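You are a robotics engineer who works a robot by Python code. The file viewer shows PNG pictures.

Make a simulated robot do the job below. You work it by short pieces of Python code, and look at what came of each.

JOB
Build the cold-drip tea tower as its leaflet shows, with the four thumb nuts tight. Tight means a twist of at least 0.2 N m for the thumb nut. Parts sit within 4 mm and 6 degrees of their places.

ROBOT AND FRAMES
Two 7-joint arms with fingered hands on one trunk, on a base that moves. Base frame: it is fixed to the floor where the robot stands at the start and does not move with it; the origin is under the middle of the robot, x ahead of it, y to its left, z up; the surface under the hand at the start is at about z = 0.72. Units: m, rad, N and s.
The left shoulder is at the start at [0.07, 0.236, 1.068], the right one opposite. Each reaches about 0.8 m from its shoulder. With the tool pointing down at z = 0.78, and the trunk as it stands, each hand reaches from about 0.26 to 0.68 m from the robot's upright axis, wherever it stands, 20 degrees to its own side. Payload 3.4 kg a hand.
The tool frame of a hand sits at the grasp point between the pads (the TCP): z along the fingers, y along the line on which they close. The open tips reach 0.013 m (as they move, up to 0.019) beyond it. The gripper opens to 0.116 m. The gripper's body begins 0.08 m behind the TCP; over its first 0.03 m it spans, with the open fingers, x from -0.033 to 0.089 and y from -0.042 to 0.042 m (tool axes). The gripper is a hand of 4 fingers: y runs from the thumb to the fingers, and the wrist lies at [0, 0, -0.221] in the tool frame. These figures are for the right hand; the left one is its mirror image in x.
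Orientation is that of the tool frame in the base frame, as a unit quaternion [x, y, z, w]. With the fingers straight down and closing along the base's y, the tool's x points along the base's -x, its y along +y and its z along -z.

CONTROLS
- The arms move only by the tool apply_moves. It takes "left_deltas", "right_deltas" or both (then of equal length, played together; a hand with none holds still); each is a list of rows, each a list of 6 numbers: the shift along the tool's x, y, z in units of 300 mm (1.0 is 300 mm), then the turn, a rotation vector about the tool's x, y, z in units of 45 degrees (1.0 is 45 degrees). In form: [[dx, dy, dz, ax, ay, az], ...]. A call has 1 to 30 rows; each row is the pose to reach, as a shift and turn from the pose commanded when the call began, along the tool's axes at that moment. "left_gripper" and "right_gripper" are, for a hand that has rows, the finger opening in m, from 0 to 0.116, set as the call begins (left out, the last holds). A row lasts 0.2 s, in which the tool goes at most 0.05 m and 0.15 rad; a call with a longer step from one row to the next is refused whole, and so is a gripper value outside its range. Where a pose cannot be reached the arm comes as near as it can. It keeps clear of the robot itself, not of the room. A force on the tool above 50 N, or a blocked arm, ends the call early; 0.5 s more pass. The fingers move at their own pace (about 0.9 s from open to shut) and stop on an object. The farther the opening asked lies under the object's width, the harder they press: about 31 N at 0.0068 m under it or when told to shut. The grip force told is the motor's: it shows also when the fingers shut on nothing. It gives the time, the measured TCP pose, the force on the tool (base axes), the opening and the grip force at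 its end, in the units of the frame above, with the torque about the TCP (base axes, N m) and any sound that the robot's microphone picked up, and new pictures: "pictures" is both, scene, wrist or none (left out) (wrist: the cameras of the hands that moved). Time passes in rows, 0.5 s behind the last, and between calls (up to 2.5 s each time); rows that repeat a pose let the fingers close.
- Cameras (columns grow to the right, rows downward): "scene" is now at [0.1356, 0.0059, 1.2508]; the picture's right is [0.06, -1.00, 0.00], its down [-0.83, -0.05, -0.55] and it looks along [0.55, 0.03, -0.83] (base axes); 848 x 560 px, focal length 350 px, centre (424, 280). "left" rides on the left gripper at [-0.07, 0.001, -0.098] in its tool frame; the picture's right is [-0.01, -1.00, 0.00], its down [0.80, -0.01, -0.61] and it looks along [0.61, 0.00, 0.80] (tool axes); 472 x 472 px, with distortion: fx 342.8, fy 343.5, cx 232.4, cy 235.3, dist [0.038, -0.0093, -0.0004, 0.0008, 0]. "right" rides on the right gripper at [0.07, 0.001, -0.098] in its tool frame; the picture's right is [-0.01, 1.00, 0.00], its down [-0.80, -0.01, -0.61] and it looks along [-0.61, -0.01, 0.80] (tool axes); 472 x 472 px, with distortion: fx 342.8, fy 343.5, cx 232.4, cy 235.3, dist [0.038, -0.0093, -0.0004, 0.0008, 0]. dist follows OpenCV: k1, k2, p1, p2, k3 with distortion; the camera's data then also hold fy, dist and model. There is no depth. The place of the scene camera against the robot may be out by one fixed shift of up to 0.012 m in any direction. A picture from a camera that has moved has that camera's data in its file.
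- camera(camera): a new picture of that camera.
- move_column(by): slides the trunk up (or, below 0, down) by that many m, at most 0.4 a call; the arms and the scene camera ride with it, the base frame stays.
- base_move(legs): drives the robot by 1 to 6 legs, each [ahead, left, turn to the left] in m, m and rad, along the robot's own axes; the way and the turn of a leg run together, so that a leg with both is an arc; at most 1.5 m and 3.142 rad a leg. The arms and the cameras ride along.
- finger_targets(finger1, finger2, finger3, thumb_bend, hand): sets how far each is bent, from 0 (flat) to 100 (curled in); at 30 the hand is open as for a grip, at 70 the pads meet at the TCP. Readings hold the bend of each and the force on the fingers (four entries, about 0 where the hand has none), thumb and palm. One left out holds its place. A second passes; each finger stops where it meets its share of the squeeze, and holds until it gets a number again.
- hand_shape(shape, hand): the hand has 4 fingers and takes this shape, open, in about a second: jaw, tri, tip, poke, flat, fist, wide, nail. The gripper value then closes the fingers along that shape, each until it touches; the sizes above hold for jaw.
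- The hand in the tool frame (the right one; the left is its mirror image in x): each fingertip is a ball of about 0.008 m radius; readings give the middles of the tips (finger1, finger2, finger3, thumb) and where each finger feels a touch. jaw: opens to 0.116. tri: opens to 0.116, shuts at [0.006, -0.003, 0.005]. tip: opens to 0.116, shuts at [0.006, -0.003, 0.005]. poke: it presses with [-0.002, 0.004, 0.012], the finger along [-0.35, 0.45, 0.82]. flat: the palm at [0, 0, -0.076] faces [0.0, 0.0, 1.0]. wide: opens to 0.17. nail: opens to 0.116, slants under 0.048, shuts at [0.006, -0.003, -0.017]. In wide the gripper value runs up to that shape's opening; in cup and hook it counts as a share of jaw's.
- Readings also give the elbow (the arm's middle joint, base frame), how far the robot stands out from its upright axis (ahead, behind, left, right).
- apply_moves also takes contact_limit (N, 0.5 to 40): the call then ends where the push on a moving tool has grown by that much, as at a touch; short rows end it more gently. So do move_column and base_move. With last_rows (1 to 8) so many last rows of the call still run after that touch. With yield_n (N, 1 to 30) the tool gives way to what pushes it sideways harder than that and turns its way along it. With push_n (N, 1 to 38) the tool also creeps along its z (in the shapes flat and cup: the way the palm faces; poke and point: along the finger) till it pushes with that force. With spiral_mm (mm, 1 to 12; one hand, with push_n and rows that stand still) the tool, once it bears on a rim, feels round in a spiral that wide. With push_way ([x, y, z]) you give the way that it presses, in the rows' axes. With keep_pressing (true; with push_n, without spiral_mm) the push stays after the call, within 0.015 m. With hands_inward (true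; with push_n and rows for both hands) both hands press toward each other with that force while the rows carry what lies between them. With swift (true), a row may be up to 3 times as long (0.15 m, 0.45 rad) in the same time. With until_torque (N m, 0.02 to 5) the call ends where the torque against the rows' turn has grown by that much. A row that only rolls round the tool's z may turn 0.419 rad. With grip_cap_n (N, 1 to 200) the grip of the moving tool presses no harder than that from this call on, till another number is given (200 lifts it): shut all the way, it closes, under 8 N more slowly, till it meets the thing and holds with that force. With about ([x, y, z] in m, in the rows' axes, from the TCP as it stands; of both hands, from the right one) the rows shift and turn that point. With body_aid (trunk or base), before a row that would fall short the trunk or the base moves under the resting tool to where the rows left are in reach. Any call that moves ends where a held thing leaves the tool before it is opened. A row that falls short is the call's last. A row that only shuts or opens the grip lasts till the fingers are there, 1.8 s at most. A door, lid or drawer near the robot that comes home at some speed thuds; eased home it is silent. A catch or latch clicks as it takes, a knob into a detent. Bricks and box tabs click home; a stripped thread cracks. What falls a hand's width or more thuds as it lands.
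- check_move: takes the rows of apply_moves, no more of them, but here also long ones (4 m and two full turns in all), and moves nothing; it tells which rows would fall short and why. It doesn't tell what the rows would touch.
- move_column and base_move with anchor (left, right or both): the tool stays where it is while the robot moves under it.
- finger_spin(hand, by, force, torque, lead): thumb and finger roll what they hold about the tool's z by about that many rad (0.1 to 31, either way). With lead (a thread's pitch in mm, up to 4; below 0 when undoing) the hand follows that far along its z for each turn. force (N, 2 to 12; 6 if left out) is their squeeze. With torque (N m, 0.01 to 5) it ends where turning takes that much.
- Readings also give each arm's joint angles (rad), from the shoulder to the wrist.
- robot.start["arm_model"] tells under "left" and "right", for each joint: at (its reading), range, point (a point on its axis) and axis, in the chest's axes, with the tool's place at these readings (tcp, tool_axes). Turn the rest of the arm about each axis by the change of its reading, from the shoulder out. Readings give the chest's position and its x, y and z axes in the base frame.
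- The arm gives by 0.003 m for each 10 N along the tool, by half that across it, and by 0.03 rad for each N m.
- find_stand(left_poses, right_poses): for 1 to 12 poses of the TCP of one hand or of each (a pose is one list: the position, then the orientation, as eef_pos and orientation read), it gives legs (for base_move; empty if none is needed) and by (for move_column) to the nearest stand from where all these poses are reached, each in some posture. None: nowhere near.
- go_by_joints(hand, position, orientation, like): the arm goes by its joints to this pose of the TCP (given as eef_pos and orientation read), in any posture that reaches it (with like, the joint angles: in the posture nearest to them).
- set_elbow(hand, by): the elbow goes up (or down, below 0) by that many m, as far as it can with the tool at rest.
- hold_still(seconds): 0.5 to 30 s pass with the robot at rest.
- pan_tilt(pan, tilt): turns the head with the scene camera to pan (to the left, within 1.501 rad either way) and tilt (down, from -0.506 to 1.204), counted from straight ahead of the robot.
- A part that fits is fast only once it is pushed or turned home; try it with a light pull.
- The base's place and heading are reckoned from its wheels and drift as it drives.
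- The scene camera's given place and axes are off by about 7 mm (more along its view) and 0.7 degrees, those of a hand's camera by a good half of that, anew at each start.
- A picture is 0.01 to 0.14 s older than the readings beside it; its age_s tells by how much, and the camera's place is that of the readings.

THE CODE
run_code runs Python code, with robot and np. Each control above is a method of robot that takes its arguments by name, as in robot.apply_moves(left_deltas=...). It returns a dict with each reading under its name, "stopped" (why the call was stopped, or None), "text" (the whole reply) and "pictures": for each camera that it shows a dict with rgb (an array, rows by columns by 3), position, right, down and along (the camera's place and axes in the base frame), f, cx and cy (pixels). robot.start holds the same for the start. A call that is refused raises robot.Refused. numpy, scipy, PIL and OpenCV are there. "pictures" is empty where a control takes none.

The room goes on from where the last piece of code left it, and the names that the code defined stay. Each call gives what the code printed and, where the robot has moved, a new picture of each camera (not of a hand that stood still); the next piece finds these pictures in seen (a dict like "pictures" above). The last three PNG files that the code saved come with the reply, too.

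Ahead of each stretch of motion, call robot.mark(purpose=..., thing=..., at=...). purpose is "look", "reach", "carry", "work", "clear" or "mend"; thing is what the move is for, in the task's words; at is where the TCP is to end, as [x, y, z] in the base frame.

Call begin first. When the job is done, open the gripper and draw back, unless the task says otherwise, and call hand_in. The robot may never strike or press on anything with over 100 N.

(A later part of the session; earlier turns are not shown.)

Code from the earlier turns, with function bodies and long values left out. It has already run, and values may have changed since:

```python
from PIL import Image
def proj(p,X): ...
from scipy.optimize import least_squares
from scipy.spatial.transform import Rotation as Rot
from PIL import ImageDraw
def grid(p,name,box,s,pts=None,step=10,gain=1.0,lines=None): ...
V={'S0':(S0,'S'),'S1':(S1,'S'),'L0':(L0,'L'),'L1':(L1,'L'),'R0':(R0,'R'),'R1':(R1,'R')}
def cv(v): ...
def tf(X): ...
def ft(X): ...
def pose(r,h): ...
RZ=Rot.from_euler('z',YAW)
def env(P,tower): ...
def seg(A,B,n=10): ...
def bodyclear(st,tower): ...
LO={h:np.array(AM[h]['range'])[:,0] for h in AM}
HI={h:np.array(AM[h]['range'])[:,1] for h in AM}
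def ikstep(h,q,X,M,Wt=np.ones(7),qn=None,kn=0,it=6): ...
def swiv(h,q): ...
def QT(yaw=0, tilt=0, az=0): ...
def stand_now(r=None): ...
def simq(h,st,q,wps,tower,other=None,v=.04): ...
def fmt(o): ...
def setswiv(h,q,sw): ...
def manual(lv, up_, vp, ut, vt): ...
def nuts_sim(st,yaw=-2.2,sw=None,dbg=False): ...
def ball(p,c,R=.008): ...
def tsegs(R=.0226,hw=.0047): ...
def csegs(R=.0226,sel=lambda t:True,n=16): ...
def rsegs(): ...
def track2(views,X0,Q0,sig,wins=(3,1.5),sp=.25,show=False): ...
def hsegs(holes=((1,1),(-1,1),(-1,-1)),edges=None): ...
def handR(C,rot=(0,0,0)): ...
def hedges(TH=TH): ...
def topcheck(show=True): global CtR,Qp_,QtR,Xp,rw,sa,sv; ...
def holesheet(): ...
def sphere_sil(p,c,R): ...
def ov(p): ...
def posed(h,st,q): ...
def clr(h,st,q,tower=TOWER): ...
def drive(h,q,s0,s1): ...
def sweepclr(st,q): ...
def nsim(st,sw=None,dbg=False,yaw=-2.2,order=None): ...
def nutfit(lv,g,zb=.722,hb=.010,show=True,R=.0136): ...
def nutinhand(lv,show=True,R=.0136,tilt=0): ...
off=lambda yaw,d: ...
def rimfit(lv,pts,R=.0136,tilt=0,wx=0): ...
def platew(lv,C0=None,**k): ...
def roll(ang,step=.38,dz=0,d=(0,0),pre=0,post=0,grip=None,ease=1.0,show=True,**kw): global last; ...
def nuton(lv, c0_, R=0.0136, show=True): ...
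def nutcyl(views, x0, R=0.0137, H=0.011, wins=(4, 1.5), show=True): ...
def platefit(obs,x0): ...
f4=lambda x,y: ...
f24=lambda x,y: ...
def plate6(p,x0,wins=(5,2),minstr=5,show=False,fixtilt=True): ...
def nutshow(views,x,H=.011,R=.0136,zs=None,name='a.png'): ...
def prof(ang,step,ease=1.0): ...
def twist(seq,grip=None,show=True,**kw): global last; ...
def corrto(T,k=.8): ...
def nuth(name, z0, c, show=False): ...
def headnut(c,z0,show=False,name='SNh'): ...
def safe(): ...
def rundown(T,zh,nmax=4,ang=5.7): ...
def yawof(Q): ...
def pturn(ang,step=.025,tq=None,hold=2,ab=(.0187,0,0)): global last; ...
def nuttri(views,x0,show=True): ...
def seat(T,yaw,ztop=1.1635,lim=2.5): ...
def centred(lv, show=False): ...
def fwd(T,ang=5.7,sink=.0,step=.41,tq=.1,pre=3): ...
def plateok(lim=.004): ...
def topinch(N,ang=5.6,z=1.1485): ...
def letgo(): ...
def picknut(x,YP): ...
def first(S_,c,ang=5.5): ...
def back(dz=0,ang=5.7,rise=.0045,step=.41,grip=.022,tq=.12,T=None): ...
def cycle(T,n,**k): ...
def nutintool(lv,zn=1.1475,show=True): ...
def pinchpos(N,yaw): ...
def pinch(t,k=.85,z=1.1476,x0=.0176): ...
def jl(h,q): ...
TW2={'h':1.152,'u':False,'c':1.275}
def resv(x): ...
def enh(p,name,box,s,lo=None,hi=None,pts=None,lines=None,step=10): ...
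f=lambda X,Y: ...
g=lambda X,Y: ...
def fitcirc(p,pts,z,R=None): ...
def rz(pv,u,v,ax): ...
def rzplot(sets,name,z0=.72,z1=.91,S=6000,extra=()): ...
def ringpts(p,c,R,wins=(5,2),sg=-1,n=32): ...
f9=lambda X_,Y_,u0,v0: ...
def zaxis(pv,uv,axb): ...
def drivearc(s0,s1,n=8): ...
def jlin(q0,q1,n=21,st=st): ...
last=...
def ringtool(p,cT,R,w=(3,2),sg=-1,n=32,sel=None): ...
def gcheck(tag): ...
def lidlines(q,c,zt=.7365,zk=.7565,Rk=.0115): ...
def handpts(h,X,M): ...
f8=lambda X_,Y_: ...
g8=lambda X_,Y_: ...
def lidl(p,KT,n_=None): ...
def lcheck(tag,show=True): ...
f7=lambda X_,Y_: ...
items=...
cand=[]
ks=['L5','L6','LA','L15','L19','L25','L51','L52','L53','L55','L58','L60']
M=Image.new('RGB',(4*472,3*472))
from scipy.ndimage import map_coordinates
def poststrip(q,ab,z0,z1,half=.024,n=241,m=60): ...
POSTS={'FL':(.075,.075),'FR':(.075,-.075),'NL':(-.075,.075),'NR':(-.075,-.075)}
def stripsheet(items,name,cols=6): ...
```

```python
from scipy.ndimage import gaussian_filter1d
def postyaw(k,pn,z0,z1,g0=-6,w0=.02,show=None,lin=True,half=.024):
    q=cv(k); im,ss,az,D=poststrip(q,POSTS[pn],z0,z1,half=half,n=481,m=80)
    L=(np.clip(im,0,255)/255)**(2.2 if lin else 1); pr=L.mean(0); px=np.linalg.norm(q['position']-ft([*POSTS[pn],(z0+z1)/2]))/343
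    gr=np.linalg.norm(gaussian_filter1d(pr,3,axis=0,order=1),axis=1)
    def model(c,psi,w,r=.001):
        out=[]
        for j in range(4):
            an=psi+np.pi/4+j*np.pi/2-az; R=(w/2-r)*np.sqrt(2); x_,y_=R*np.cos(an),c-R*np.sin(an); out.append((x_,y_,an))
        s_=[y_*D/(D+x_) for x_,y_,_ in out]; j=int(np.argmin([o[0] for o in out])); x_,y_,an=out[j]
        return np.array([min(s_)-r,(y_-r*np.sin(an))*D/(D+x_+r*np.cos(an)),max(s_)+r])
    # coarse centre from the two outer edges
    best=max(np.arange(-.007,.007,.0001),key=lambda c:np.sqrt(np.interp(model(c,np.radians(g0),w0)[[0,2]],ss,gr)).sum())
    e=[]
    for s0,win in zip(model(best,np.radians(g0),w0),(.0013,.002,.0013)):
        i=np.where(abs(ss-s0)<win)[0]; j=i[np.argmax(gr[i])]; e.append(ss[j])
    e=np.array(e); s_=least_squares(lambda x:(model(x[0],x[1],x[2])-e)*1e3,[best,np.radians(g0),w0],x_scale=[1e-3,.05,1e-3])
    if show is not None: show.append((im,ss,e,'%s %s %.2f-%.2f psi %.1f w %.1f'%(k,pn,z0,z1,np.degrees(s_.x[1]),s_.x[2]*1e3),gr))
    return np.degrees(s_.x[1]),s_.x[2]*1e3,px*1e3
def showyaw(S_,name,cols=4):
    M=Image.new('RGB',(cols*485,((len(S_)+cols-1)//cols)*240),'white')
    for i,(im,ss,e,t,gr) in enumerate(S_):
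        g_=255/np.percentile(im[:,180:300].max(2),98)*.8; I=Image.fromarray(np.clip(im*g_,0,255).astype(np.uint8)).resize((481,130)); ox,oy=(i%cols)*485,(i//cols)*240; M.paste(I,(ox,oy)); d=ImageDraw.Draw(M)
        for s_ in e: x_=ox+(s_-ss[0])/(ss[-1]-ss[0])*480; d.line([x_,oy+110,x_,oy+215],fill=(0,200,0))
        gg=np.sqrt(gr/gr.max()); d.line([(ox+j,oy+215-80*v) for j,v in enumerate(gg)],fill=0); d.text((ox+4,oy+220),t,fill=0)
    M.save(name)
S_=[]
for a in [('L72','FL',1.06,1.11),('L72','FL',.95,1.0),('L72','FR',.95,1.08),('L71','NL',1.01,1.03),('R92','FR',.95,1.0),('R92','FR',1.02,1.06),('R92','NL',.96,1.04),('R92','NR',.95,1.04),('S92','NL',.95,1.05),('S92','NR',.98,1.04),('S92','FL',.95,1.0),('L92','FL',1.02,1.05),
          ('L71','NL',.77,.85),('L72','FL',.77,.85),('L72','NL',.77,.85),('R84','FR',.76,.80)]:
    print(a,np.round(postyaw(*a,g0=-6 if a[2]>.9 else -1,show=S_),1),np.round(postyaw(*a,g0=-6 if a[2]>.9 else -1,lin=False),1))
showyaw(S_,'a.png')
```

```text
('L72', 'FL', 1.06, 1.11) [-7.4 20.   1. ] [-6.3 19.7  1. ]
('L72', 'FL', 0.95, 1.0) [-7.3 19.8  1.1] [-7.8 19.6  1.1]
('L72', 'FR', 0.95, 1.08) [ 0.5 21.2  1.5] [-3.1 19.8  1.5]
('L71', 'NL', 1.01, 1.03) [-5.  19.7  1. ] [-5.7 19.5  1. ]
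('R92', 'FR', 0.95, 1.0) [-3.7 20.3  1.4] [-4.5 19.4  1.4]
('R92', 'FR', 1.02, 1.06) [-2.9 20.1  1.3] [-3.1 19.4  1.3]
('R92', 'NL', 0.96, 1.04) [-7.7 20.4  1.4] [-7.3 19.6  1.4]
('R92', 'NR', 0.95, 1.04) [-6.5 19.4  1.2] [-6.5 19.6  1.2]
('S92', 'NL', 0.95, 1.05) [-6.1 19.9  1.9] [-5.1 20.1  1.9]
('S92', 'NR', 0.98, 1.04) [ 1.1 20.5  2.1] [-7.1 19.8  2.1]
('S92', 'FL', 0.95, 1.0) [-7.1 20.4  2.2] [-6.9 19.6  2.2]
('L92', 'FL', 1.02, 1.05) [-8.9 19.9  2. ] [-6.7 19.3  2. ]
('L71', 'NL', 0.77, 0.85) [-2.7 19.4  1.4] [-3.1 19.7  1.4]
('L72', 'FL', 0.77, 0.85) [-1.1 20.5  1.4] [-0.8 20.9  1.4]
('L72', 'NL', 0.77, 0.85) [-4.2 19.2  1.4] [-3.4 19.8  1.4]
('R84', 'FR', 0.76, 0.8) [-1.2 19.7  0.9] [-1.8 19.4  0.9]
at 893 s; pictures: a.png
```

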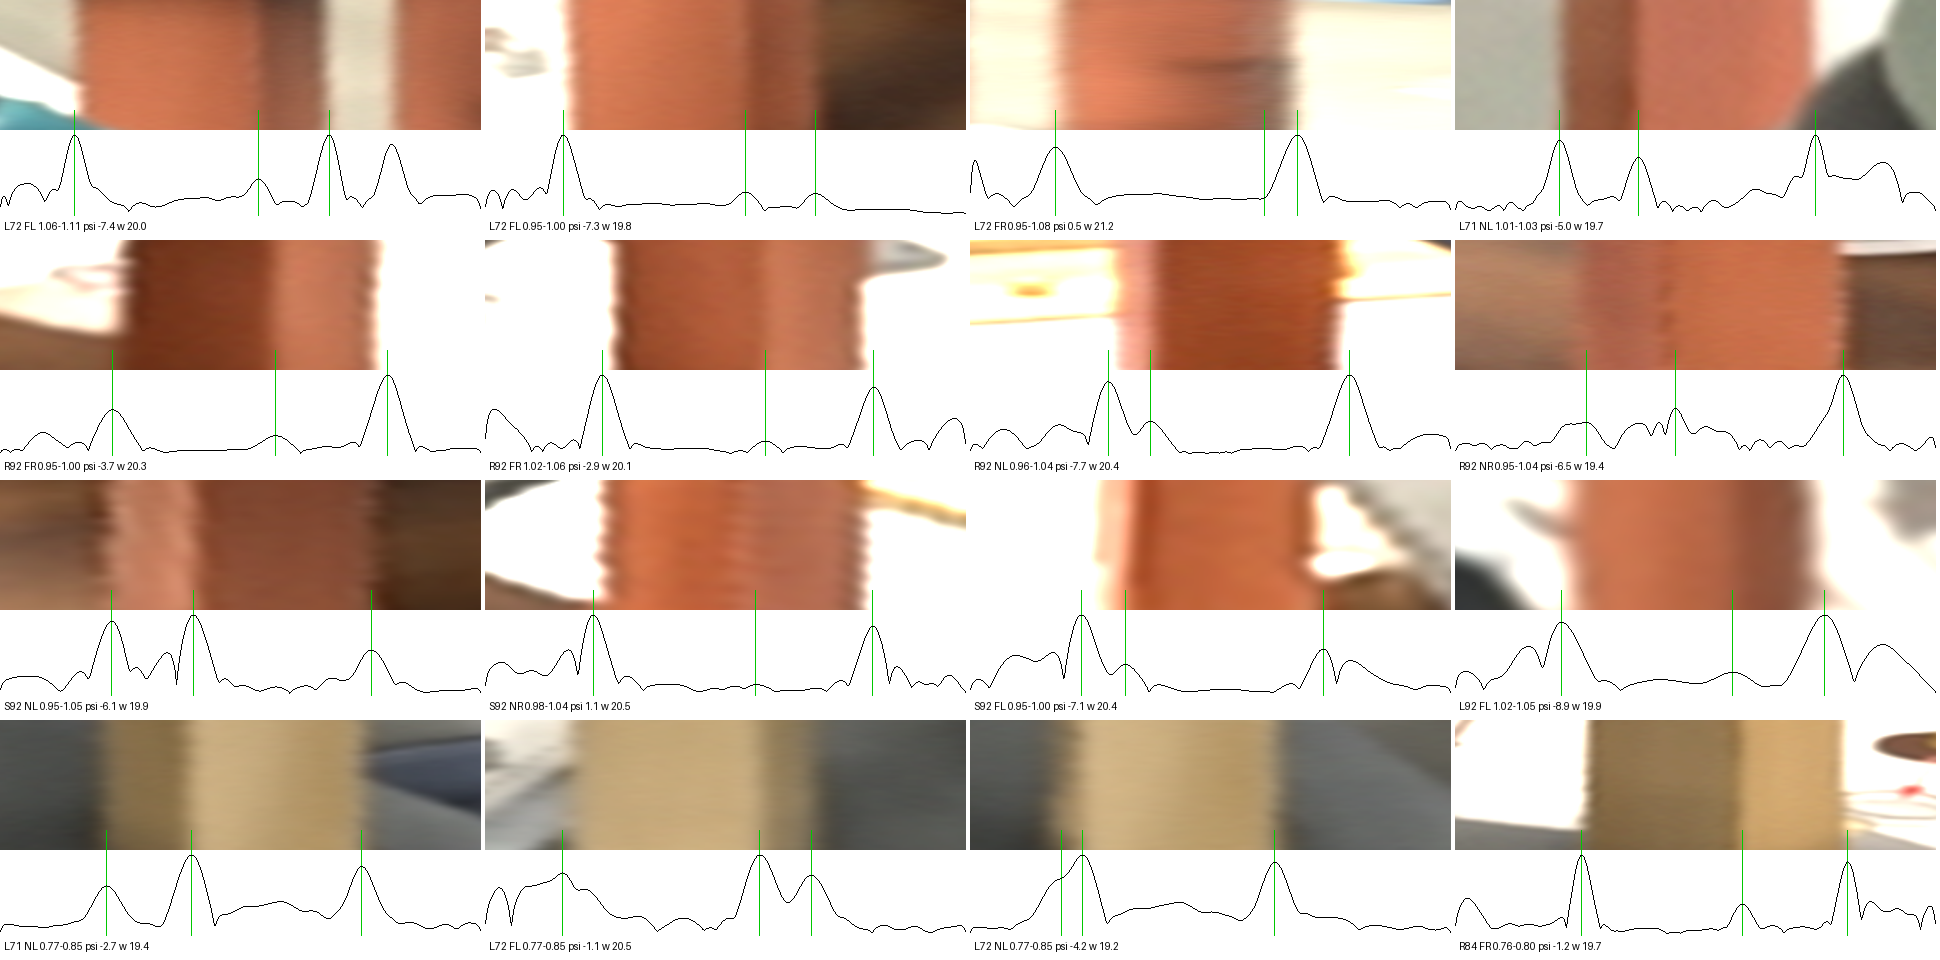

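```python
keys=list(V.keys()); i0=keys.index('L55'); out=[]
for k in keys[i0:]:
    q=cv(k); H,W=q['rgb'].shape[:2]; line=[]
    for pn,ab in POSTS.items():
        P=np.array([ft([*ab,z]) for z in np.linspace(.945,1.11,34)]); d=P-q['position']
        if (d@q['along']/np.linalg.norm(d,axis=1)).min()<.55: continue
        D=np.linalg.norm(d[17][:2])
        if D<.09: continue
        im,ss,az,D=poststrip(q,ab,.945,1.11,half=.007,n=9,m=34); im=im[::-1]; uv=proj(q,P)
        ok=((im[...,0]>1.45*im[...,1])&(im[...,0]>1.6*im[...,2])&(im[...,0]>25)).all(1)&(uv[:,0]>25)&(uv[:,0]<W-25)&(uv[:,1]>5)&(uv[:,1]<H-5)
        runs=[];st_=None
        for j,o in enumerate(list(ok)+[False]):
            if o and st_ is None: st_=j
            if not o and st_ is not None: runs.append((j-st_,st_,j)); st_=None
        if not runs: continue
        n_,a_,b_=max(runs)
        if n_<10: continue
        z0,z1=.945+.005*(a_+2),.945+.005*(b_-3); dl=(np.degrees(az)+3)%90
        if not 14<dl<76: continue
        y,w,px=postyaw(k,pn,z0,z1,g0=-3.5,lin=False)
        if 18.8<w<20.6: line.append('%s %.1f(w%.1f px%.1f)'%(pn,y,w,px)); out.append((k,pn,y,px))
    if line: print(k,' '.join(line))
```

```text
S55 FR 0.7(w19.5 px2.0)
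S57 FR 0.7(w19.5 px2.0)
S60 FR 0.7(w19.6 px2.0)
LT NR 0.7(w20.1 px0.9)
S63 FL -0.1(w19.8 px1.7) FR 0.6(w19.6 px1.8) NL 0.5(w19.8 px1.5) NR 0.3(w19.5 px1.7)
S65 FL -0.1(w19.8 px1.7) FR 0.6(w19.6 px1.8) NL 0.7(w19.9 px1.5) NR -0.2(w19.5 px1.7)
R66 FR 0.2(w19.8 px0.9)
S66 FL 0.2(w19.8 px1.8) NL 0.3(w20.6 px1.5) NR 0.8(w19.8 px1.7)
SA_top FL 0.4(w19.6 px1.8) NL 0.7(w20.2 px1.6) NR 0.3(w19.7 px1.7)
SB NL 1.8(w20.3 px1.3)
SN4 NL 2.0(w20.1 px1.3) NR 4.0(w20.3 px1.3)
N5 NR -0.0(w20.3 px1.0)
SN5 NL 1.7(w20.0 px1.3) NR 3.8(w20.3 px1.3)
N6 NR -0.1(w20.3 px1.0)
SN6 NL 2.0(w20.0 px1.3) NR 4.2(w20.4 px1.3)
N8 FL 1.7(w19.9 px0.9)
SN8 NL 2.1(w20.0 px1.3) NR 4.0(w20.3 px1.3)
SN10 NL -6.9(w20.2 px1.4)
SN11 NL 1.8(w20.0 px1.3) NR 3.1(w20.2 px1.3)
N11 FL 0.5(w19.4 px1.0)
SN12 NL 1.5(w19.9 px1.3) NR 3.7(w20.2 px1.3)
N12 FL 0.9(w19.7 px1.1)
SN13 NL 1.4(w19.9 px1.3) NR 3.6(w20.2 px1.3)
SNh NL -4.2(w20.4 px1.3) NR -1.4(w20.2 px1.3)
SN16 NL 2.6(w20.6 px1.3) NR 3.9(w20.3 px1.3)
SN18 NL 1.3(w20.2 px1.3) NR 4.0(w20.3 px1.3)
SN19 NL 1.7(w20.1 px1.3) NR 2.1(w19.5 px1.3)
SN22 NR 4.2(w20.3 px1.3)
SN23 NL 0.1(w20.3 px1.3) NR 2.8(w20.2 px1.3)
SN31 NL -0.6(w20.4 px1.3) NR 4.0(w20.2 px1.3)
SN33 NL -0.4(w20.3 px1.3) NR 4.0(w20.3 px1.3)
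SN34 NL -5.9(w18.9 px1.3) NR 4.1(w20.5 px1.3)
SN35 NL -6.3(w20.0 px1.3) NR 4.7(w20.5 px1.3)
SN36 NL -4.8(w20.1 px1.3) NR 4.6(w20.5 px1.3)
SN38 NL -5.8(w20.3 px1.3) NR 3.3(w20.3 px1.3)
Nc FR -7.5(w19.9 px0.9)
N41 NL 3.5(w19.7 px0.8)
SN42 NR 3.1(w19.3 px1.4)
N43 FL -3.5(w19.8 px0.9) NL -5.9(w19.9 px0.9)
N44 NL -5.9(w19.8 px0.8)
N45 NL -6.0(w19.7 px0.8)
N46 NL -6.1(w19.7 px0.8)
N47 NL -6.7(w19.8 px0.8)
SN53 NL -4.2(w20.3 px1.3) NR 3.0(w20.3 px1.3)
N58 NR -5.1(w20.1 px0.8)
SN73 NL -4.2(w20.1 px1.3) NR -1.9(w20.1 px1.3)
N75 FR -7.0(w19.8 px0.9)
N76 FR -7.5(w19.9 px0.9)
N80 FL -6.9(w19.6 px0.8)
N81 NL -7.1(w19.8 px0.9)
N82 NL -6.7(w19.8 px0.9)
S70 NR -2.0(w20.6 px1.3)
L70 NL -6.5(w19.9 px0.9)
L71 NR -11.8(w20.6 px1.3)
S71 NL -7.8(w20.0 px1.4) NR -4.8(w20.0 px1.3)
L72 FL -7.7(w19.7 px1.1)
L77 FL -9.9(w19.8 px1.4)
S78 FL -9.2(w20.6 px2.2) NL -4.8(w20.0 px1.9) NR -6.0(w19.5 px2.1)
L78 FL -6.5(w19.2 px2.0)
S80 FL -8.6(w19.6 px2.2) NL -5.0(w20.1 px1.9) NR -5.6(w19.6 px2.1)
L80 FL -6.1(w19.3 px2.0)
L81 FL -6.3(w19.3 px2.0)
L82 FL -6.2(w19.2 px2.0)
S83 FL -8.2(w20.4 px2.2) NL -4.8(w20.1 px1.9) NR -7.2(w19.6 px2.1)
L83 FL -6.0(w19.4 px2.0)
S84 FL -6.9(w19.4 px2.2) NL -5.1(w20.0 px1.9) NR -6.7(w19.6 px2.1)
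S88 FL -7.6(w19.6 px2.2) NL -4.9(w20.2 px1.9) NR -8.1(w19.7 px2.1)
L88 FL -6.5(w19.2 px2.0)
S89 FL -7.6(w19.6 px2.2) NL -5.1(w20.2 px1.9) NR -7.9(w19.7 px2.1)
L89 FL -6.5(w19.2 px2.0)
S90 FL -8.3(w20.5 px2.2) NL -5.2(w20.2 px1.9) NR -7.9(w19.7 px2.1)
L90 FL -6.5(w19.2 px2.0)
S91 FL -7.9(w19.4 px2.2) NL -5.0(w20.1 px1.9) NR -7.7(w19.7 px2.1)
L91 FL -6.5(w19.2 px2.0)
R92 FR -3.9(w19.4 px1.3) NL -7.3(w19.6 px1.4) NR -6.3(w19.9 px1.1)
S92 FL -6.9(w19.6 px2.2) NL -5.1(w20.1 px1.9) NR -7.5(w19.7 px2.1)
L92 FL -6.3(w19.3 px2.0)
at 893 s; pictures: none, as the robot has not moved
```

```python
st=stand_now(); qR=np.array(last['right_joint angles']); qL=np.array(last['left_joint angles']); print(st,qL,qR)
def sideQ(h,az,camup=True,dip=0):
    # hand level, fingers along azimuth az
    yaw=az+(np.pi if (h=='left')==camup else 0)+(np.pi if False else 0)
    if h=='right': yaw=az+(np.pi if camup else 0)
    return QT(yaw,np.pi/2-dip,az)
for h in('left','right'):
    for cu in(True,False):
        Q_=sideQ(h,0,cu); print(h,cu,'cam',Q_.apply([.07 if h=='right' else -.07,0,-.098]).round(3),'z',Q_.apply([0,0,1]).round(2))
TW0={'h':1.152,'u':False}
def sidepose(h,pn,back,turn=-.11,z=1.0,cu=True,dip=0):
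    az=(-np.pi/2 if h=='left' else np.pi/2)+turn; Q_=sideQ(h,az,cu,dip)
    return np.array([*POSTS[pn],z])-Q_.apply([0,0,.0045+back]),Q_
def rep(lbl,h,s_,q,o): 
    X,Q,(S,E,W)=posed(h,s_,q); print('  ',lbl,fmt(o),q.round(2),'E',E.round(2))
for zc in(1.425,1.33,1.27,1.22):
    s_=(*st[:3],zc); print('chest',zc)
    q,o=simq('left',s_,qL,[sidepose('left','NL',.07)],TW0); rep('L NL pre','left',s_,q,o)
    q,o=simq('left',s_,q,[sidepose('left','NL',0),sidepose('left','NL',0,.05)],TW0); rep('L NL','left',s_,q,o)
    q,o=simq('left',s_,q,[sidepose('left','NL',.07),sidepose('left','FL',.07),sidepose('left','FL',0),sidepose('left','FL',0,.05)],TW0); rep('L FL','left',s_,q,o)
    for cu in(False,True):
        X0,Q0,_=posed('right',s_,qR); mid=[(np.array([-.10,-.22,X0[2]-.05]),QT(-.4,.3,1.2))] if cu else []
        q,o=simq('right',s_,qR,mid+[sidepose('right','NR',.06,cu=cu)],TW0); rep('R NR pre %s'%cu,'right',s_,q,o)
        q,o=simq('right',s_,q,[sidepose('right','NR',0,cu=cu),sidepose('right','NR',0,.05,cu=cu)],TW0); rep('R NR','right',s_,q,o)
        q,o=simq('right',s_,q,[sidepose('right','NR',.045,cu=cu),sidepose('right','FR',.045,cu=cu),sidepose('right','FR',0,cu=cu),sidepose('right','FR',0,.05,cu=cu)],TW0); rep('R FR','right',s_,q,o)
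```

```text
(np.float64(-0.42888114501209007), np.float64(0.24060532301781398), np.float64(0.15011754635867705), 1.4249) [ 1.688  1.475 -1.408  2.218  2.075 -1.548 -2.499] [ 1.447  2.442 -1.318  2.325  1.984 -1.426 -2.382]
left True cam [-0.098  0.    -0.07 ] z [ 1.  0. -0.]
left False cam [-0.098  0.     0.07 ] z [ 1.  0. -0.]
right True cam [-0.098 -0.     0.07 ] z [ 1.  0. -0.]
right False cam [-0.098  0.    -0.07 ] z [ 1.  0. -0.]
chest 1.425
   L NL pre err 0.155 jl 0.02  [-0.22  0.04 -0.26  1.5   1.29 -1.59 -2.98] E [-0.43  0.48  1.15]
   L NL err 0.258 jl 0.02 counter 0.024 tower 0.017 [-0.39 -0.02 -0.26  1.52  1.29 -1.59 -2.98] E [-0.47  0.46  1.16]
   L FL err 0.426 jl 0.02 tower 0.020 [ 0.44 -0.13 -0.76  1.01  1.57 -0.84 -2.98] E [-0.25  0.45  1.19]
   R NR pre False err 0.128 jl 0.00 wallR 0.024 [ 2.8   2.57 -2.41  1.34  2.   -1.93 -2.94] E [-0.35 -0.15  1.21]
   R NR err 0.131 jl 0.00 wallR 0.037 tower 0.020 [ 2.82  2.57 -2.51  1.46  1.99 -1.89 -2.94] E [-0.35 -0.15  1.21]
   R FR err 0.159 jl 0.00 wallR 0.044 tower 0.017 [ 2.86  2.57 -2.5   1.59  1.82 -1.75 -2.94] E [-0.34 -0.15  1.21]
   R NR pre True err 0.106 jl 0.00 wallR -0.072 [ 0.21  0.9  -0.94  0.38  2.86 -1.89 -0.99] E [-0.24 -0.17  1.25]
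   R NR err 0.028 jl 0.00 wallR 0.041 tower 0.020 [ 0.34  0.82 -1.19  0.33  2.86 -1.97 -1.01] E [-0.22 -0.15  1.23]
   R FR err 0.062 jl 0.00 wallR 0.023 tower 0.018 [ 0.45  0.63 -0.02  0.33  1.89 -1.93 -0.68] E [-0.18 -0.12  1.24]
chest 1.33
   L NL pre err 0.144 jl 0.01  [-0.19 -0.08 -0.32  1.39  1.37 -1.55 -3.  ] E [-0.41  0.45  1.06]
   L NL err 0.156 jl 0.01 tower 0.018 [ 0.18  0.07 -0.8   1.4   1.58 -1.05 -3.  ] E [-0.33  0.49  1.06]
   L FL err 0.242 jl 0.00 counter 0.010 micro 0.012 tower 0.020 [ 0.22 -0.4  -0.39  0.97  1.35 -1.35 -3.  ] E [-0.3   0.38  1.09]
   R NR pre False err 0.070 jl 0.00 wallR 0.009 [ 2.82  2.57 -2.38  1.36  2.11 -2.01 -3.  ] E [-0.35 -0.15  1.12]
   R NR err 0.070 jl 0.00 wallR 0.031 tower 0.020 [ 2.85  2.57 -2.5   1.47  2.11 -2.01 -3.  ] E [-0.34 -0.15  1.11]
   R FR err 0.132 jl 0.00 wallR 0.027 tower 0.018 [ 2.87  2.57 -2.41  1.58  1.98 -1.85 -3.  ] E [-0.34 -0.15  1.11]
   R NR pre True err 0.060 jl 0.00 wallR -0.011 [ 1.96  2.01 -2.57  1.44  2.85 -1.59 -0.66] E [-0.37 -0.25  1.27]
   R NR err 0.062 jl 0.00 wallR 0.034 tower 0.020 [ 1.88  1.88 -2.57  1.58  2.85 -1.5  -0.69] E [-0.34 -0.25  1.29]
   R FR err 0.117 jl 0.00 wallR 0.029 tower 0.018 [ 2.07  1.74 -2.57  1.54  2.85 -1.34 -0.48] E [-0.3  -0.26  1.29]
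chest 1.27
   L NL pre err 0.028 jl 0.01  [ 0.18  0.15 -0.65  1.55  1.72 -1.21 -3.  ] E [-0.33  0.52  1.01]
   L NL err 0.046 jl 0.01 tower 0.019 [ 0.15  0.08 -0.82  1.59  1.65 -0.84 -3.  ] E [-0.34  0.49  1.  ]
   L FL err 0.239 jl 0.01 counter 0.032 tower 0.020 [ 0.84 -0.05 -0.65  0.86  1.67 -0.99 -2.98] E [-0.18  0.49  1.11]
   R NR pre False err 0.045 jl 0.00 wallR 0.007 [ 2.79  2.57 -2.32  1.45  2.19 -2.01 -2.98] E [-0.35 -0.16  1.06]
   R NR err 0.042 jl 0.00 wallR 0.037 tower 0.020 [ 2.84  2.57 -2.49  1.54  2.19 -1.98 -2.98] E [-0.34 -0.15  1.05]
   R FR err 0.126 jl 0.00 wallR 0.024 tower 0.018 [ 2.85  2.57 -2.34  1.62  2.08 -1.87 -2.98] E [-0.34 -0.15  1.06]
   R NR pre True err 0.027 jl 0.00 wallR -0.013 [ 2.1   2.04 -2.57  1.4   2.83 -1.7  -0.55] E [-0.37 -0.24  1.19]
   R NR err 0.023 jl 0.00 wallR 0.034 tower 0.020 [ 2.83  2.47 -2.57  1.33  2.25 -2.01 -0.16] E [-0.33 -0.17  1.07]
   R FR err 0.071 jl 0.00 wallR 0.011 tower 0.018 [ 2.97  2.55 -2.57  1.45  2.1  -1.76  0.04] E [-0.31 -0.15  1.05]
chest 1.22
   L NL pre err 0.000 jl 0.00 counter 0.041 [ 0.46  0.34 -0.95  1.68  2.05 -0.91 -3.  ] E [-0.27  0.57  0.99]
   L NL err 0.000 jl 0.02 tower 0.018 [ 0.43  0.24 -1.09  1.73  1.84 -0.58 -2.87] E [-0.28  0.54  0.98]
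   L FL err 0.129 jl 0.00 counter 0.036 tower 0.020 [ 0.44 -0.28 -0.43  1.05  1.56 -1.13 -3.  ] E [-0.25  0.42  1.  ]
   R NR pre False err 0.021 jl 0.00 wallR 0.002 [ 2.76  2.55 -2.29  1.49  2.27 -2.01 -3.  ] E [-0.36 -0.16  1.01]
   R NR err 0.019 jl 0.00 wallR 0.038 tower 0.020 [ 2.79  2.53 -2.46  1.6   2.28 -1.96 -3.  ] E [-0.35 -0.16  1.01]
   R FR err 0.103 jl 0.00 wallR 0.015 tower 0.017 [ 2.91  2.57 -2.38  1.56  2.15 -1.88 -3.  ] E [-0.33 -0.15  1.  ]
   R NR pre True err 0.016 jl 0.00 wallR -0.013 [ 2.14  1.98 -2.57  1.32  2.86 -1.82 -0.54] E [-0.35 -0.25  1.15]
   R NR err 0.011 jl 0.00 wallR 0.025 tower 0.020 [ 2.11  1.93 -2.57  1.56  2.86 -1.66 -0.48] E [-0.34 -0.25  1.16]
   R FR err 0.077 jl 0.00 wallR 0.016 tower 0.018 [ 2.28  1.78 -2.56  1.51  2.86 -1.46 -0.3 ] E [-0.3  -0.25  1.17]
at 893 s; pictures: none, as the robot has not moved
```

```python
def sideQ(h,az,camup=True,dip=0): return QT(az+(np.pi if camup else 0),np.pi/2-dip,az) if h=='right' else QT(az+(np.pi if camup else 0),np.pi/2-dip,az)
for h in('left','right'):
    for cu in(True,False): print(h,cu,sideQ(h,0,cu).apply([.07 if h=='right' else -.07,0,-.098]).round(3))
def sideQ(h,az,camup=True,dip=0): return QT(az+(np.pi if (camup==(h=='right')) else 0)+(0),np.pi/2-dip,az)
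print('check',[(h,cu,sideQ(h,0,cu).apply([.07 if h=='right' else -.07,0,-.098]).round(2)[2]) for h in('left','right') for cu in(True,False)])
X,Q=pose(last,'left'); print('left cam now',RZ.inv().apply(Q.apply([-.07,0,-.098])).round(3),yawof(Q))
```

```text
left True [-0.098  0.    -0.07 ]
left False [-0.098  0.     0.07 ]
right True [-0.098 -0.     0.07 ]
right False [-0.098  0.    -0.07 ]
check [('left', True, np.float64(0.07)), ('left', False, np.float64(-0.07)), ('right', True, np.float64(0.07)), ('right', False, np.float64(-0.07))]
left cam now [0.    0.103 0.063] 1.569374821153652
at 893 s; pictures: none, as the robot has not moved
```

```python
def iksol(h,s_,X,Q,q0,n=25):
    R2=Rot.from_euler('z',s_[2]).as_matrix(); o=np.array([s_[0]+.003,s_[1],s_[3]]); off=np.array([.0037,0,0]); q=np.array(q0,float)
    q,e1,e2,_=ikstep(h,q,R2.T@(X-o)-off,R2.T@Q.as_matrix(),it=n); return q,max(e1,e2*.1)
def armclr(h,s_,q):
    X,Q,(S,E,W)=posed(h,s_,q); P=np.vstack([seg(S,E),seg(E,W)]); R_=np.concatenate([np.full(10,.07),[.07,.065,.055,.05,.045,.045,.045,.045,.05,.05]])
    d={k:float((v-R_).min()) for k,v in env(P,TW0).items()}; k=min(d,key=d.get); return d[k],k,E
def best(h,s_,pn,turn,cu=True,z=1.0,dip=0):
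    X,Q=sidepose(h,pn,0,turn,z,cu,dip); seed=[.5,.3,0,1.2,1.5,-1.5,0] if h=='right' else [.5,.3,0,1.2,1.5,-1.2,0]; b_=None
    for sd in(seed,np.array(seed)*[1,1,1,1,-1,1,1],np.array(seed)*[1,1,1,1,-1,-1,1],np.array(seed)*[1,1,1,1,1,-1,1]):
        q,e=iksol(h,s_,X,Q,sd)
        if e>.002: continue
        for sw in(-1.5,-1.2,-.9,-.5):
            q2=setswiv(h,q,sw); jl_=np.minimum(q2-LO[h],HI[h]-q2).min(); c,k,E=armclr(h,s_,q2); sc=min(jl_*.25,c,(q2[3]-.25)*.25)
            if b_ is None or sc>b_[0]: b_=(sc,sw,jl_,c,k,q2,E)
    return b_
for s_ in [(*st[:3],1.27),(*st[:3],1.2),(-.40,.12,.1,1.25),(-.40,.12,-.05,1.25),(-.38,.08,.1,1.25),(-.36,.05,.05,1.25),(-.38,.08,.1,1.32)]:
    print(np.round(s_,3),{k:round(float(v),3) for k,v in bodyclear(s_,TW0).items() if v<.08})
    for h,pn in(('left','NL'),('left','FL'),('right','NR'),('right','FR')):
        b_=best(h,s_,pn,-.11 if h=='left' else .03)
        print('   ',h,pn,None if b_ is None else 'sw %.1f jl %.2f clr %.3f %s'%b_[1:5]+' %s E%s'%(b_[5].round(2),b_[6].round(2)))
```

```text
[-0.429  0.241  0.15   1.27 ] {}
    left NL sw -1.2 jl 0.46 clr 0.090 counter [ 0.34  0.06 -0.9   1.44  1.85 -0.96  0.04] E[-0.29  0.49  1.02]
    left FL None
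    right NR sw -0.5 jl 0.08 clr 0.052 wallR [-0.38  0.75  0.44  1.35  2.33 -1.93 -0.23] E[-0.34 -0.18  1.08]
    right FR sw -1.5 jl 0.00 clr 0.005 tower [ 0.98  0.9  -1.84  0.37 -2.86 -2.01 -0.66] E[-0.14 -0.15  1.16]
[-0.429  0.241  0.15   1.2  ] {}
    left NL sw -1.5 jl 0.31 clr 0.091 counter [ 0.21 -0.09 -0.67  1.64  1.5  -1.15  0.32] E[-0.31  0.45  0.94]
    left FL sw -0.9 jl 0.22 clr 0.077 counter [ 0.92 -0.18 -0.94  0.7   2.24 -1.12 -0.11] E[-0.17  0.45  1.05]
    right NR sw -0.5 jl 0.13 clr 0.052 wallR [-0.5   0.8   0.6   1.55  2.46 -1.87 -0.04] E[-0.36 -0.2   1.03]
    right FR sw -0.5 jl 0.10 clr 0.052 wallR [ 0.45  0.96 -0.24  0.84  2.49 -1.91 -0.17] E[-0.2  -0.19  1.06]
[-0.4   0.12  0.1   1.25] {}
    left NL sw -1.5 jl 0.48 clr 0.139 counter [-0.08  0.08 -0.34  1.84  1.6  -1.43  0.18] E[-0.35  0.37  0.98]
    left FL sw -1.2 jl 0.48 clr 0.096 counter [ 0.53  0.08 -0.51  1.13  1.89 -1.36 -0.  ] E[-0.19  0.39  1.03]
    right NR sw -0.9 jl 0.22 clr 0.052 wallR [-0.4   0.38  0.45  1.85  2.08 -1.79  0.05] E[-0.37 -0.23  1.01]
    right FR sw -0.9 jl 0.30 clr 0.052 wallR [ 0.19  0.59  0.05  1.28  2.13 -1.7  -0.03] E[-0.22 -0.26  1.03]
[-0.4   0.12 -0.05  1.25] {}
    left NL sw -1.5 jl 0.49 clr 0.139 counter [-0.22  0.09 -0.18  1.97  1.6  -1.43  0.17] E[-0.35  0.37  0.98]
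    left FL sw -1.5 jl 0.42 clr 0.110 counter [ 0.32  0.02 -0.12  1.35  1.63 -1.51  0.09] E[-0.2   0.35  1.  ]
    right NR sw -0.9 jl 0.29 clr 0.052 wallR [-0.22  0.49  0.18  1.77  2.09 -1.71  0.05] E[-0.37 -0.25  1.01]
    right FR sw -0.9 jl 0.32 clr 0.052 wallR [ 0.44  0.53 -0.24  1.11  2.14 -1.69 -0.07] E[-0.22 -0.26  1.05]
[-0.38  0.08  0.1   1.25] {}
    left NL sw -1.2 jl 0.58 clr 0.130 counter [-0.1   0.34 -0.38  1.93  1.81 -1.32  0.14] E[-0.34  0.4   0.99]
    left FL sw -1.2 jl 0.57 clr 0.102 counter [ 0.43  0.17 -0.43  1.27  1.88 -1.42  0.04] E[-0.2   0.37  1.01]
    right NR sw -0.9 jl 0.31 clr 0.052 wallR [-0.5   0.34  0.39  1.99  2.04 -1.7   0.04] E[-0.37 -0.26  1.01]
    right FR sw -1.2 jl 0.25 clr 0.052 wallR [ 0.11  0.35  0.24  1.46  1.9  -1.76  0.09] E[-0.22 -0.24  1.  ]
[-0.36  0.05  0.05  1.25] {}
    left NL sw -0.9 jl 0.48 clr 0.123 counter [-0.2   0.58 -0.36  2.04  2.01 -1.2   0.03] E[-0.33  0.43  1.02]
    left FL sw -1.2 jl 0.53 clr 0.108 counter [ 0.28  0.25 -0.29  1.45  1.88 -1.48  0.09] E[-0.2   0.35  1.  ]
    right NR sw -1.2 jl 0.19 clr 0.052 wallR [-0.45  0.11  0.37  2.07  1.85 -1.81  0.11] E[-0.37 -0.23  0.99]
    right FR sw -1.2 jl 0.33 clr 0.052 wallR [ 0.08  0.32  0.12  1.56  1.89 -1.67  0.11] E[-0.23 -0.27  0.99]
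[-0.38  0.08  0.1   1.32] {}
    left NL sw -1.2 jl 0.66 clr 0.146 counter [-0.1   0.3  -0.41  1.69  1.83 -1.35 -0.09] E[-0.34  0.39  1.05]
    left FL sw -0.9 jl 0.63 clr 0.144 counter [ 0.55  0.23 -0.73  0.98  2.17 -1.35 -0.26] E[-0.18  0.38  1.1 ]
    right NR sw -0.9 jl 0.27 clr 0.052 wallR [-0.44  0.31  0.31  1.75  1.95 -1.74 -0.17] E[-0.36 -0.25  1.08]
    right FR sw -0.9 jl 0.36 clr 0.052 wallR [ 0.13  0.5  -0.04  1.2   2.07 -1.65 -0.21] E[-0.21 -0.27  1.09]
at 893 s; pictures: none, as the robot has not moved
```

```python
for zc in(1.14,1.18,1.22):
  for z,dip in((1.0,0),(1.03,0),(1.0,.15),(1.03,.15)):
    s_=(*st[:3],zc); o_=[]
    for h,pn in(('left','NL'),('left','FL'),('right','NR'),('right','FR')):
        b_=best(h,s_,pn,-.11 if h=='left' else .06,z=z,dip=dip); o_.append('%s '%pn+('-' if b_ is None else 'sw %.1f jl %.2f J4 %.2f clr %.3f'%(b_[1],b_[2],b_[5][3],b_[3])))
    print(zc,z,dip,' | '.join(o_))
def jsweep(h,s_,q0,q1,n=31):
    out={}; X0=posed(h,s_,q0)[0]; X1=posed(h,s_,q1)[0]; dev=0; zmin=9
    for t in np.linspace(0,1,n):
        q=q0+t*(q1-q0); X,Q,(S,E,W)=posed(h,s_,q)
        for k,v in clr(h,s_,q,TW2).items(): out[k]=min(out.get(k,9),v)
        tips=X+Q.apply([[0,.06,0],[0,-.06,0]]); 
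        for k,v in env(tips,TW2).items(): out[k]=min(out[k],v.min()-.025)
        u=np.clip((X-X0)@(X1-X0)/((X1-X0)@(X1-X0)),0,1); dev=max(dev,np.linalg.norm(X0+u*(X1-X0)-X)); zmin=min(zmin,X[2])
    return 'dev %.2f sink %.3f '%(dev,min(X0[2],X1[2])-zmin)+' '.join('%s %.3f'%kv for kv in out.items() if kv[1]<.08)
s_=st
for P,az,dip in(((-.16,-.14,1.2),1.2,.1),((-.16,-.15,1.15),.9,.3),((-.13,-.17,1.1),.7,.4),((-.05,-.2,1.2),.4,.4)):
    for sw in(-.5,-.9):
        q,e=iksol('right',s_,np.array(P),sideQ('right',az,True,dip),[-.3,.7,.4,1.6,2.2,-1.4,0]); q=setswiv('right',q,sw)
        print(P,az,sw,'e %.3f'%e,q.round(2),jsweep('right',s_,qR,q))
```

```text
1.14 1.0 0 NL sw -1.5 jl 0.28 J4 1.76 clr 0.081 | FL sw -0.5 jl 0.25 J4 0.92 clr 0.039 | NR sw -0.5 jl 0.16 J4 1.66 clr 0.052 | FR sw -0.5 jl 0.12 J4 0.98 clr 0.052
1.14 1.03 0 NL sw -1.5 jl 0.25 J4 1.81 clr 0.080 | FL sw -0.5 jl 0.28 J4 0.98 clr 0.048 | NR sw -0.5 jl 0.18 J4 1.70 clr 0.052 | FR sw -0.5 jl 0.15 J4 1.04 clr 0.052
1.14 1.0 0.15 NL sw -1.5 jl 0.24 J4 1.81 clr 0.081 | FL sw -0.5 jl 0.38 J4 0.98 clr 0.049 | NR sw -0.5 jl 0.17 J4 1.72 clr 0.054 | FR sw -0.5 jl 0.15 J4 1.06 clr 0.054
1.14 1.03 0.15 NL sw -1.5 jl 0.21 J4 1.84 clr 0.079 | FL sw -0.5 jl 0.40 J4 1.03 clr 0.060 | NR sw -0.5 jl 0.19 J4 1.75 clr 0.054 | FR sw -0.5 jl 0.16 J4 1.10 clr 0.054
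1.18 1.0 0 NL sw -1.5 jl 0.29 J4 1.68 clr 0.088 | FL sw -0.9 jl 0.25 J4 0.79 clr 0.056 | NR sw -0.5 jl 0.13 J4 1.58 clr 0.052 | FR sw -0.5 jl 0.08 J4 0.86 clr 0.052
1.18 1.03 0 NL sw -1.5 jl 0.28 J4 1.74 clr 0.088 | FL sw -0.5 jl 0.25 J4 0.89 clr 0.076 | NR sw -0.5 jl 0.15 J4 1.64 clr 0.052 | FR sw -0.5 jl 0.11 J4 0.95 clr 0.052
1.18 1.0 0.15 NL sw -1.5 jl 0.28 J4 1.75 clr 0.089 | FL sw -0.5 jl 0.35 J4 0.89 clr 0.078 | NR sw -0.5 jl 0.15 J4 1.66 clr 0.054 | FR sw -0.5 jl 0.13 J4 0.98 clr 0.054
1.18 1.03 0.15 NL sw -1.5 jl 0.25 J4 1.79 clr 0.089 | FL sw -0.5 jl 0.38 J4 0.96 clr 0.083 | NR sw -0.5 jl 0.17 J4 1.70 clr 0.054 | FR sw -0.5 jl 0.15 J4 1.04 clr 0.054
1.22 1.0 0 NL sw -1.5 jl 0.32 J4 1.59 clr 0.096 | FL sw -0.9 jl 0.18 J4 0.59 clr 0.100 | NR sw -0.5 jl 0.09 J4 1.48 clr 0.052 | FR sw -0.5 jl 0.02 J4 0.69 clr 0.043
1.22 1.03 0 NL sw -1.5 jl 0.31 J4 1.66 clr 0.099 | FL sw -0.9 jl 0.24 J4 0.75 clr 0.094 | NR sw -0.5 jl 0.12 J4 1.56 clr 0.052 | FR sw -0.5 jl 0.07 J4 0.83 clr 0.052
1.22 1.0 0.15 NL sw -0.5 jl 0.67 J4 1.67 clr 0.076 | FL sw -0.5 jl 0.30 J4 0.76 clr 0.098 | NR sw -0.5 jl 0.13 J4 1.58 clr 0.054 | FR sw -0.5 jl 0.11 J4 0.86 clr 0.054
1.22 1.03 0.15 NL sw -0.5 jl 0.71 J4 1.73 clr 0.084 | FL sw -0.5 jl 0.34 J4 0.87 clr 0.090 | NR sw -0.5 jl 0.15 J4 1.64 clr 0.054 | FR sw -0.5 jl 0.13 J4 0.95 clr 0.054
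(-0.16, -0.14, 1.2) 1.2 -0.5 e 0.000 [-0.82  0.42  1.05  1.71  2.34 -1.86 -0.06] dev 0.22 sink 0.000 wallR 0.012 tower 0.025 glass -0.052
(-0.16, -0.14, 1.2) 1.2 -0.9 e 0.000 [-0.62  0.33  1.14  1.71  2.2  -2.01  0.06] dev 0.23 sink 0.000 wallR 0.012 tower 0.033 glass -0.041
(-0.16, -0.15, 1.15) 0.9 -0.5 e 0.000 [-0.87  0.21  1.11  1.85  2.11 -1.64 -0.06] dev 0.26 sink 0.000 wallR 0.042 tower -0.020 glass -0.065
(-0.16, -0.15, 1.15) 0.9 -0.9 e 0.000 [-0.56  0.09  1.29  1.85  1.87 -1.91  0.07] dev 0.26 sink -0.000 wallR 0.042 tower 0.000 glass -0.052
(-0.13, -0.17, 1.1) 0.7 -0.5 e 0.000 [-0.84  0.19  1.03  1.82  1.97 -1.41 -0.04] dev 0.29 sink 0.000 wallR 0.056 tower -0.041 glass -0.079
(-0.13, -0.17, 1.1) 0.7 -0.9 e 0.000 [-0.54  0.05  1.22  1.82  1.7  -1.7   0.03] dev 0.28 sink 0.000 wallR 0.056 tower -0.030 glass -0.052
(-0.05, -0.2, 1.2) 0.4 -0.5 e 0.000 [-0.93  0.31  1.12  2.1   1.93 -1.01  0.45] dev 0.32 sink 0.000 wallR 0.078 tower 0.030 glass -0.066
(-0.05, -0.2, 1.2) 0.4 -0.9 e 0.000 [-0.59  0.17  1.21  2.1   1.67 -1.33  0.53] dev 0.32 sink 0.000 wallR 0.078 tower 0.041 glass -0.035
at 893 s; pictures: none, as the robot has not moved
```

```python
def best2(h,s_,pn,turn,cu,z,dip=0):
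    X,Q=sidepose(h,pn,0,turn,z,cu,dip); res=[]
    for sd in([1,.7,-1.8,1.1,.3,1.5,0],[1,.7,-1.8,1.1,.3,1.5,2.5],[1,.7,-1.8,1.1,.3,1.5,-2.5]):
        q,e=iksol(h,s_,X,Q,sd)
        if e>.002: continue
        for sw in(0,.4,.8,1.2):
            q2=setswiv(h,q,sw); jl_=np.minimum(q2-LO[h],HI[h]-q2).min(); c,k,E=armclr(h,s_,q2); res.append((min(jl_*.25,c,(q2[3]-.25)*.25),sw,jl_,c,k,q2,E))
    return max(res,key=lambda t:t[0]) if res else None
for zc in(1.2,1.26,1.3):
    s_=(*st[:3],zc); print(zc)
    for h,pn in(('left','NL'),('left','FL'),('right','NR'),('right','FR')):
        b_=best2(h,s_,pn,-.11 if h=='left' else .06,False,1.045)
        print('   ',h,pn,None if b_ is None else 'sw %.1f jl %.2f clr %.3f %s'%b_[1:5]+' %s E%s'%(b_[5].round(2),b_[6].round(2)))
```

```text
1.2
    left NL sw 0.0 jl 0.71 clr 0.100 micro [ 1.33  0.3  -1.81  1.74  0.34  0.42 -0.67] E[-0.15  0.58  1.13]
    left FL sw 0.4 jl 0.32 clr 0.078 micro [ 1.48 -0.08 -2.06  0.88  0.57  0.97 -0.52] E[-0.12  0.48  1.16]
    right NR sw 0.4 jl 0.34 clr 0.052 wallR [ 1.37  1.82 -1.91  1.63 -0.04  1.67 -0.53] E[-0.33 -0.26  1.2 ]
    right FR sw 0.4 jl 0.19 clr 0.052 wallR [ 1.33  1.26 -1.83  0.94  0.12  1.81 -0.45] E[-0.18 -0.22  1.17]
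1.26
    left NL sw 0.0 jl 0.66 clr 0.105 micro [ 1.23  0.26 -1.88  1.6   0.38  0.51 -0.81] E[-0.15  0.56  1.16]
    left FL sw 0.0 jl 0.25 clr 0.100 micro [ 1.2  -0.15 -1.76  0.62  0.11  1.05 -0.43] E[-0.14  0.45  1.16]
    right NR sw 0.8 jl 0.33 clr 0.052 wallR [-0.08  1.7  -0.82  1.49  0.16  1.68 -0.88] E[-0.26 -0.25  1.27]
    right FR sw 0.4 jl 0.12 clr 0.052 wallR [ 1.04  1.11 -1.6   0.71  0.06  1.89 -0.53] E[-0.16 -0.19  1.18]
1.3
    left NL sw 0.0 jl 0.61 clr 0.110 micro [ 1.16  0.21 -1.92  1.49  0.39  0.58 -0.88] E[-0.16  0.55  1.18]
    left FL None
    right NR sw 0.0 jl 0.24 clr 0.052 wallR [-0.56  1.09  0.23  1.37 -0.45  1.77 -0.44] E[-0.33 -0.23  1.18]
    right FR sw 0.4 jl 0.03 clr 0.028 tower [ 0.93  0.95 -1.53  0.47  0.03  1.98 -0.59] E[-0.15 -0.17  1.19]
at 893 s; pictures: none, as the robot has not moved
```

```python
ZG=1.03; sL=(*st[:3],1.21)
print('trunk down',{k:round(v,3) for k,v in clr('left',sL,qL,TW2).items() if v<.1},{k:round(v,3) for k,v in clr('right',sL,qR,TW2).items() if v<.1},{k:round(float(v),3) for k,v in bodyclear(sL,TW2).items() if v<.15})
XL,QL_,_=posed('left',sL,qL); print(XL)
def leftpath(z=ZG,back=.05):
    Xp,Qp_=sidepose('left','NL',back,-.11,z,True)
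    Qm=QT(1.52,1.0,-1.62)*Rot.from_rotvec([0,0,np.pi/2])
    return [(XL*.45+Xp*.55+[0,0,0],Qm),(Xp,Qp_)]
q,o=simq('left',sL,qL,leftpath(),TW0); rep('L pre',"left",sL,q,o); print(swiv('left',q))
q,o=simq('left',sL,q,[sidepose('left','NL',0,-.11,ZG),sidepose('left','NL',0,.06,ZG)],TW0); rep('L NL','left',sL,q,o)
q,o=simq('left',sL,q,[sidepose('left','NL',.05,0,ZG),sidepose('left','FL',.05,-.11,ZG),sidepose('left','FL',0,-.11,ZG),sidepose('left','FL',0,.06,ZG)],TW0); rep('L FL','left',sL,q,o)
ZR=1.045
def rightpath(z=ZR):
    return [(np.array([.02,-.215,1.0]),QT(.35,.85,.35)),(np.array([.085,-.19,1.04]),sideQ('right',.45,False,0)),(np.array([.085,-.135,z]),sideQ('right',1.05,False,0)),sidepose('right','FR',.033,-.11,z,False)]
q=qR
for w_ in rightpath():
    q,o=simq('right',sL,q,[w_],TW0); rep('R',"right",sL,q,o)
q,o=simq('right',sL,q,[sidepose('right','FR',0,-.11,ZR,False),sidepose('right','FR',0,.06,ZR,False)],TW0); rep('R FR','right',sL,q,o)
q,o=simq('right',sL,q,[sidepose('right','FR',.033,0,ZR,False),sidepose('right','NR',.033,-.11,ZR,False),sidepose('right','NR',0,-.11,ZR,False),sidepose('right','NR',0,.06,ZR,False)],TW0); rep('R NR','right',sL,q,o)
```

```text
trunk down {'micro': 0.089} {'tower': 0.042} {'legs': 0.088}
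[-0.1205  0.5251  1.0881]
   L pre err 0.277 jl 0.00 counter 0.028 [ 0.05  0.17 -0.7   1.61  2.21 -1.33 -1.47] E [-0.36  0.52  0.94]
-1.3390985692465314
   L NL err 0.000 jl 0.58 tower 0.018 [ 0.56  0.28 -1.15  1.83  1.78 -0.48  0.47] E [-0.25  0.56  0.99]
   L FL err 0.000 jl 0.27 tower 0.019 [ 0.78 -0.04 -0.94  1.11  2.09 -0.83  0.11] E [-0.19  0.48  1.03]
   R err 0.000 jl 0.15  [ 1.63  2.25 -1.81  2.05  1.92 -0.67 -2.21] E [-0.44 -0.23  1.19]
   R err 0.000 jl 0.01  [ 2.58  2.56 -2.32  1.8   2.22 -0.81 -2.94] E [-0.4  -0.16  1.02]
   R err 0.002 jl 0.00 wallR 0.032 [ 2.97  2.36 -2.53  1.39  2.29 -1.46 -3.  ] E [-0.3  -0.19  1.03]
   R err 0.047 jl 0.00 wallR 0.030 [ 2.97  2.33 -2.53  1.41  2.33 -1.74 -3.  ] E [-0.3  -0.19  1.03]
   R FR err 0.073 jl 0.00 tower 0.019 [ 2.97  2.38 -2.53  1.49  2.31 -1.81 -3.  ] E [-0.3  -0.18  1.02]
   R NR err 0.041 jl 0.00 wallR 0.024 tower 0.019 [ 2.78  2.43 -2.44  1.61  2.41 -1.97 -2.98] E [-0.34 -0.18  1.02]
at 893 s; pictures: none, as the robot has not moved
```

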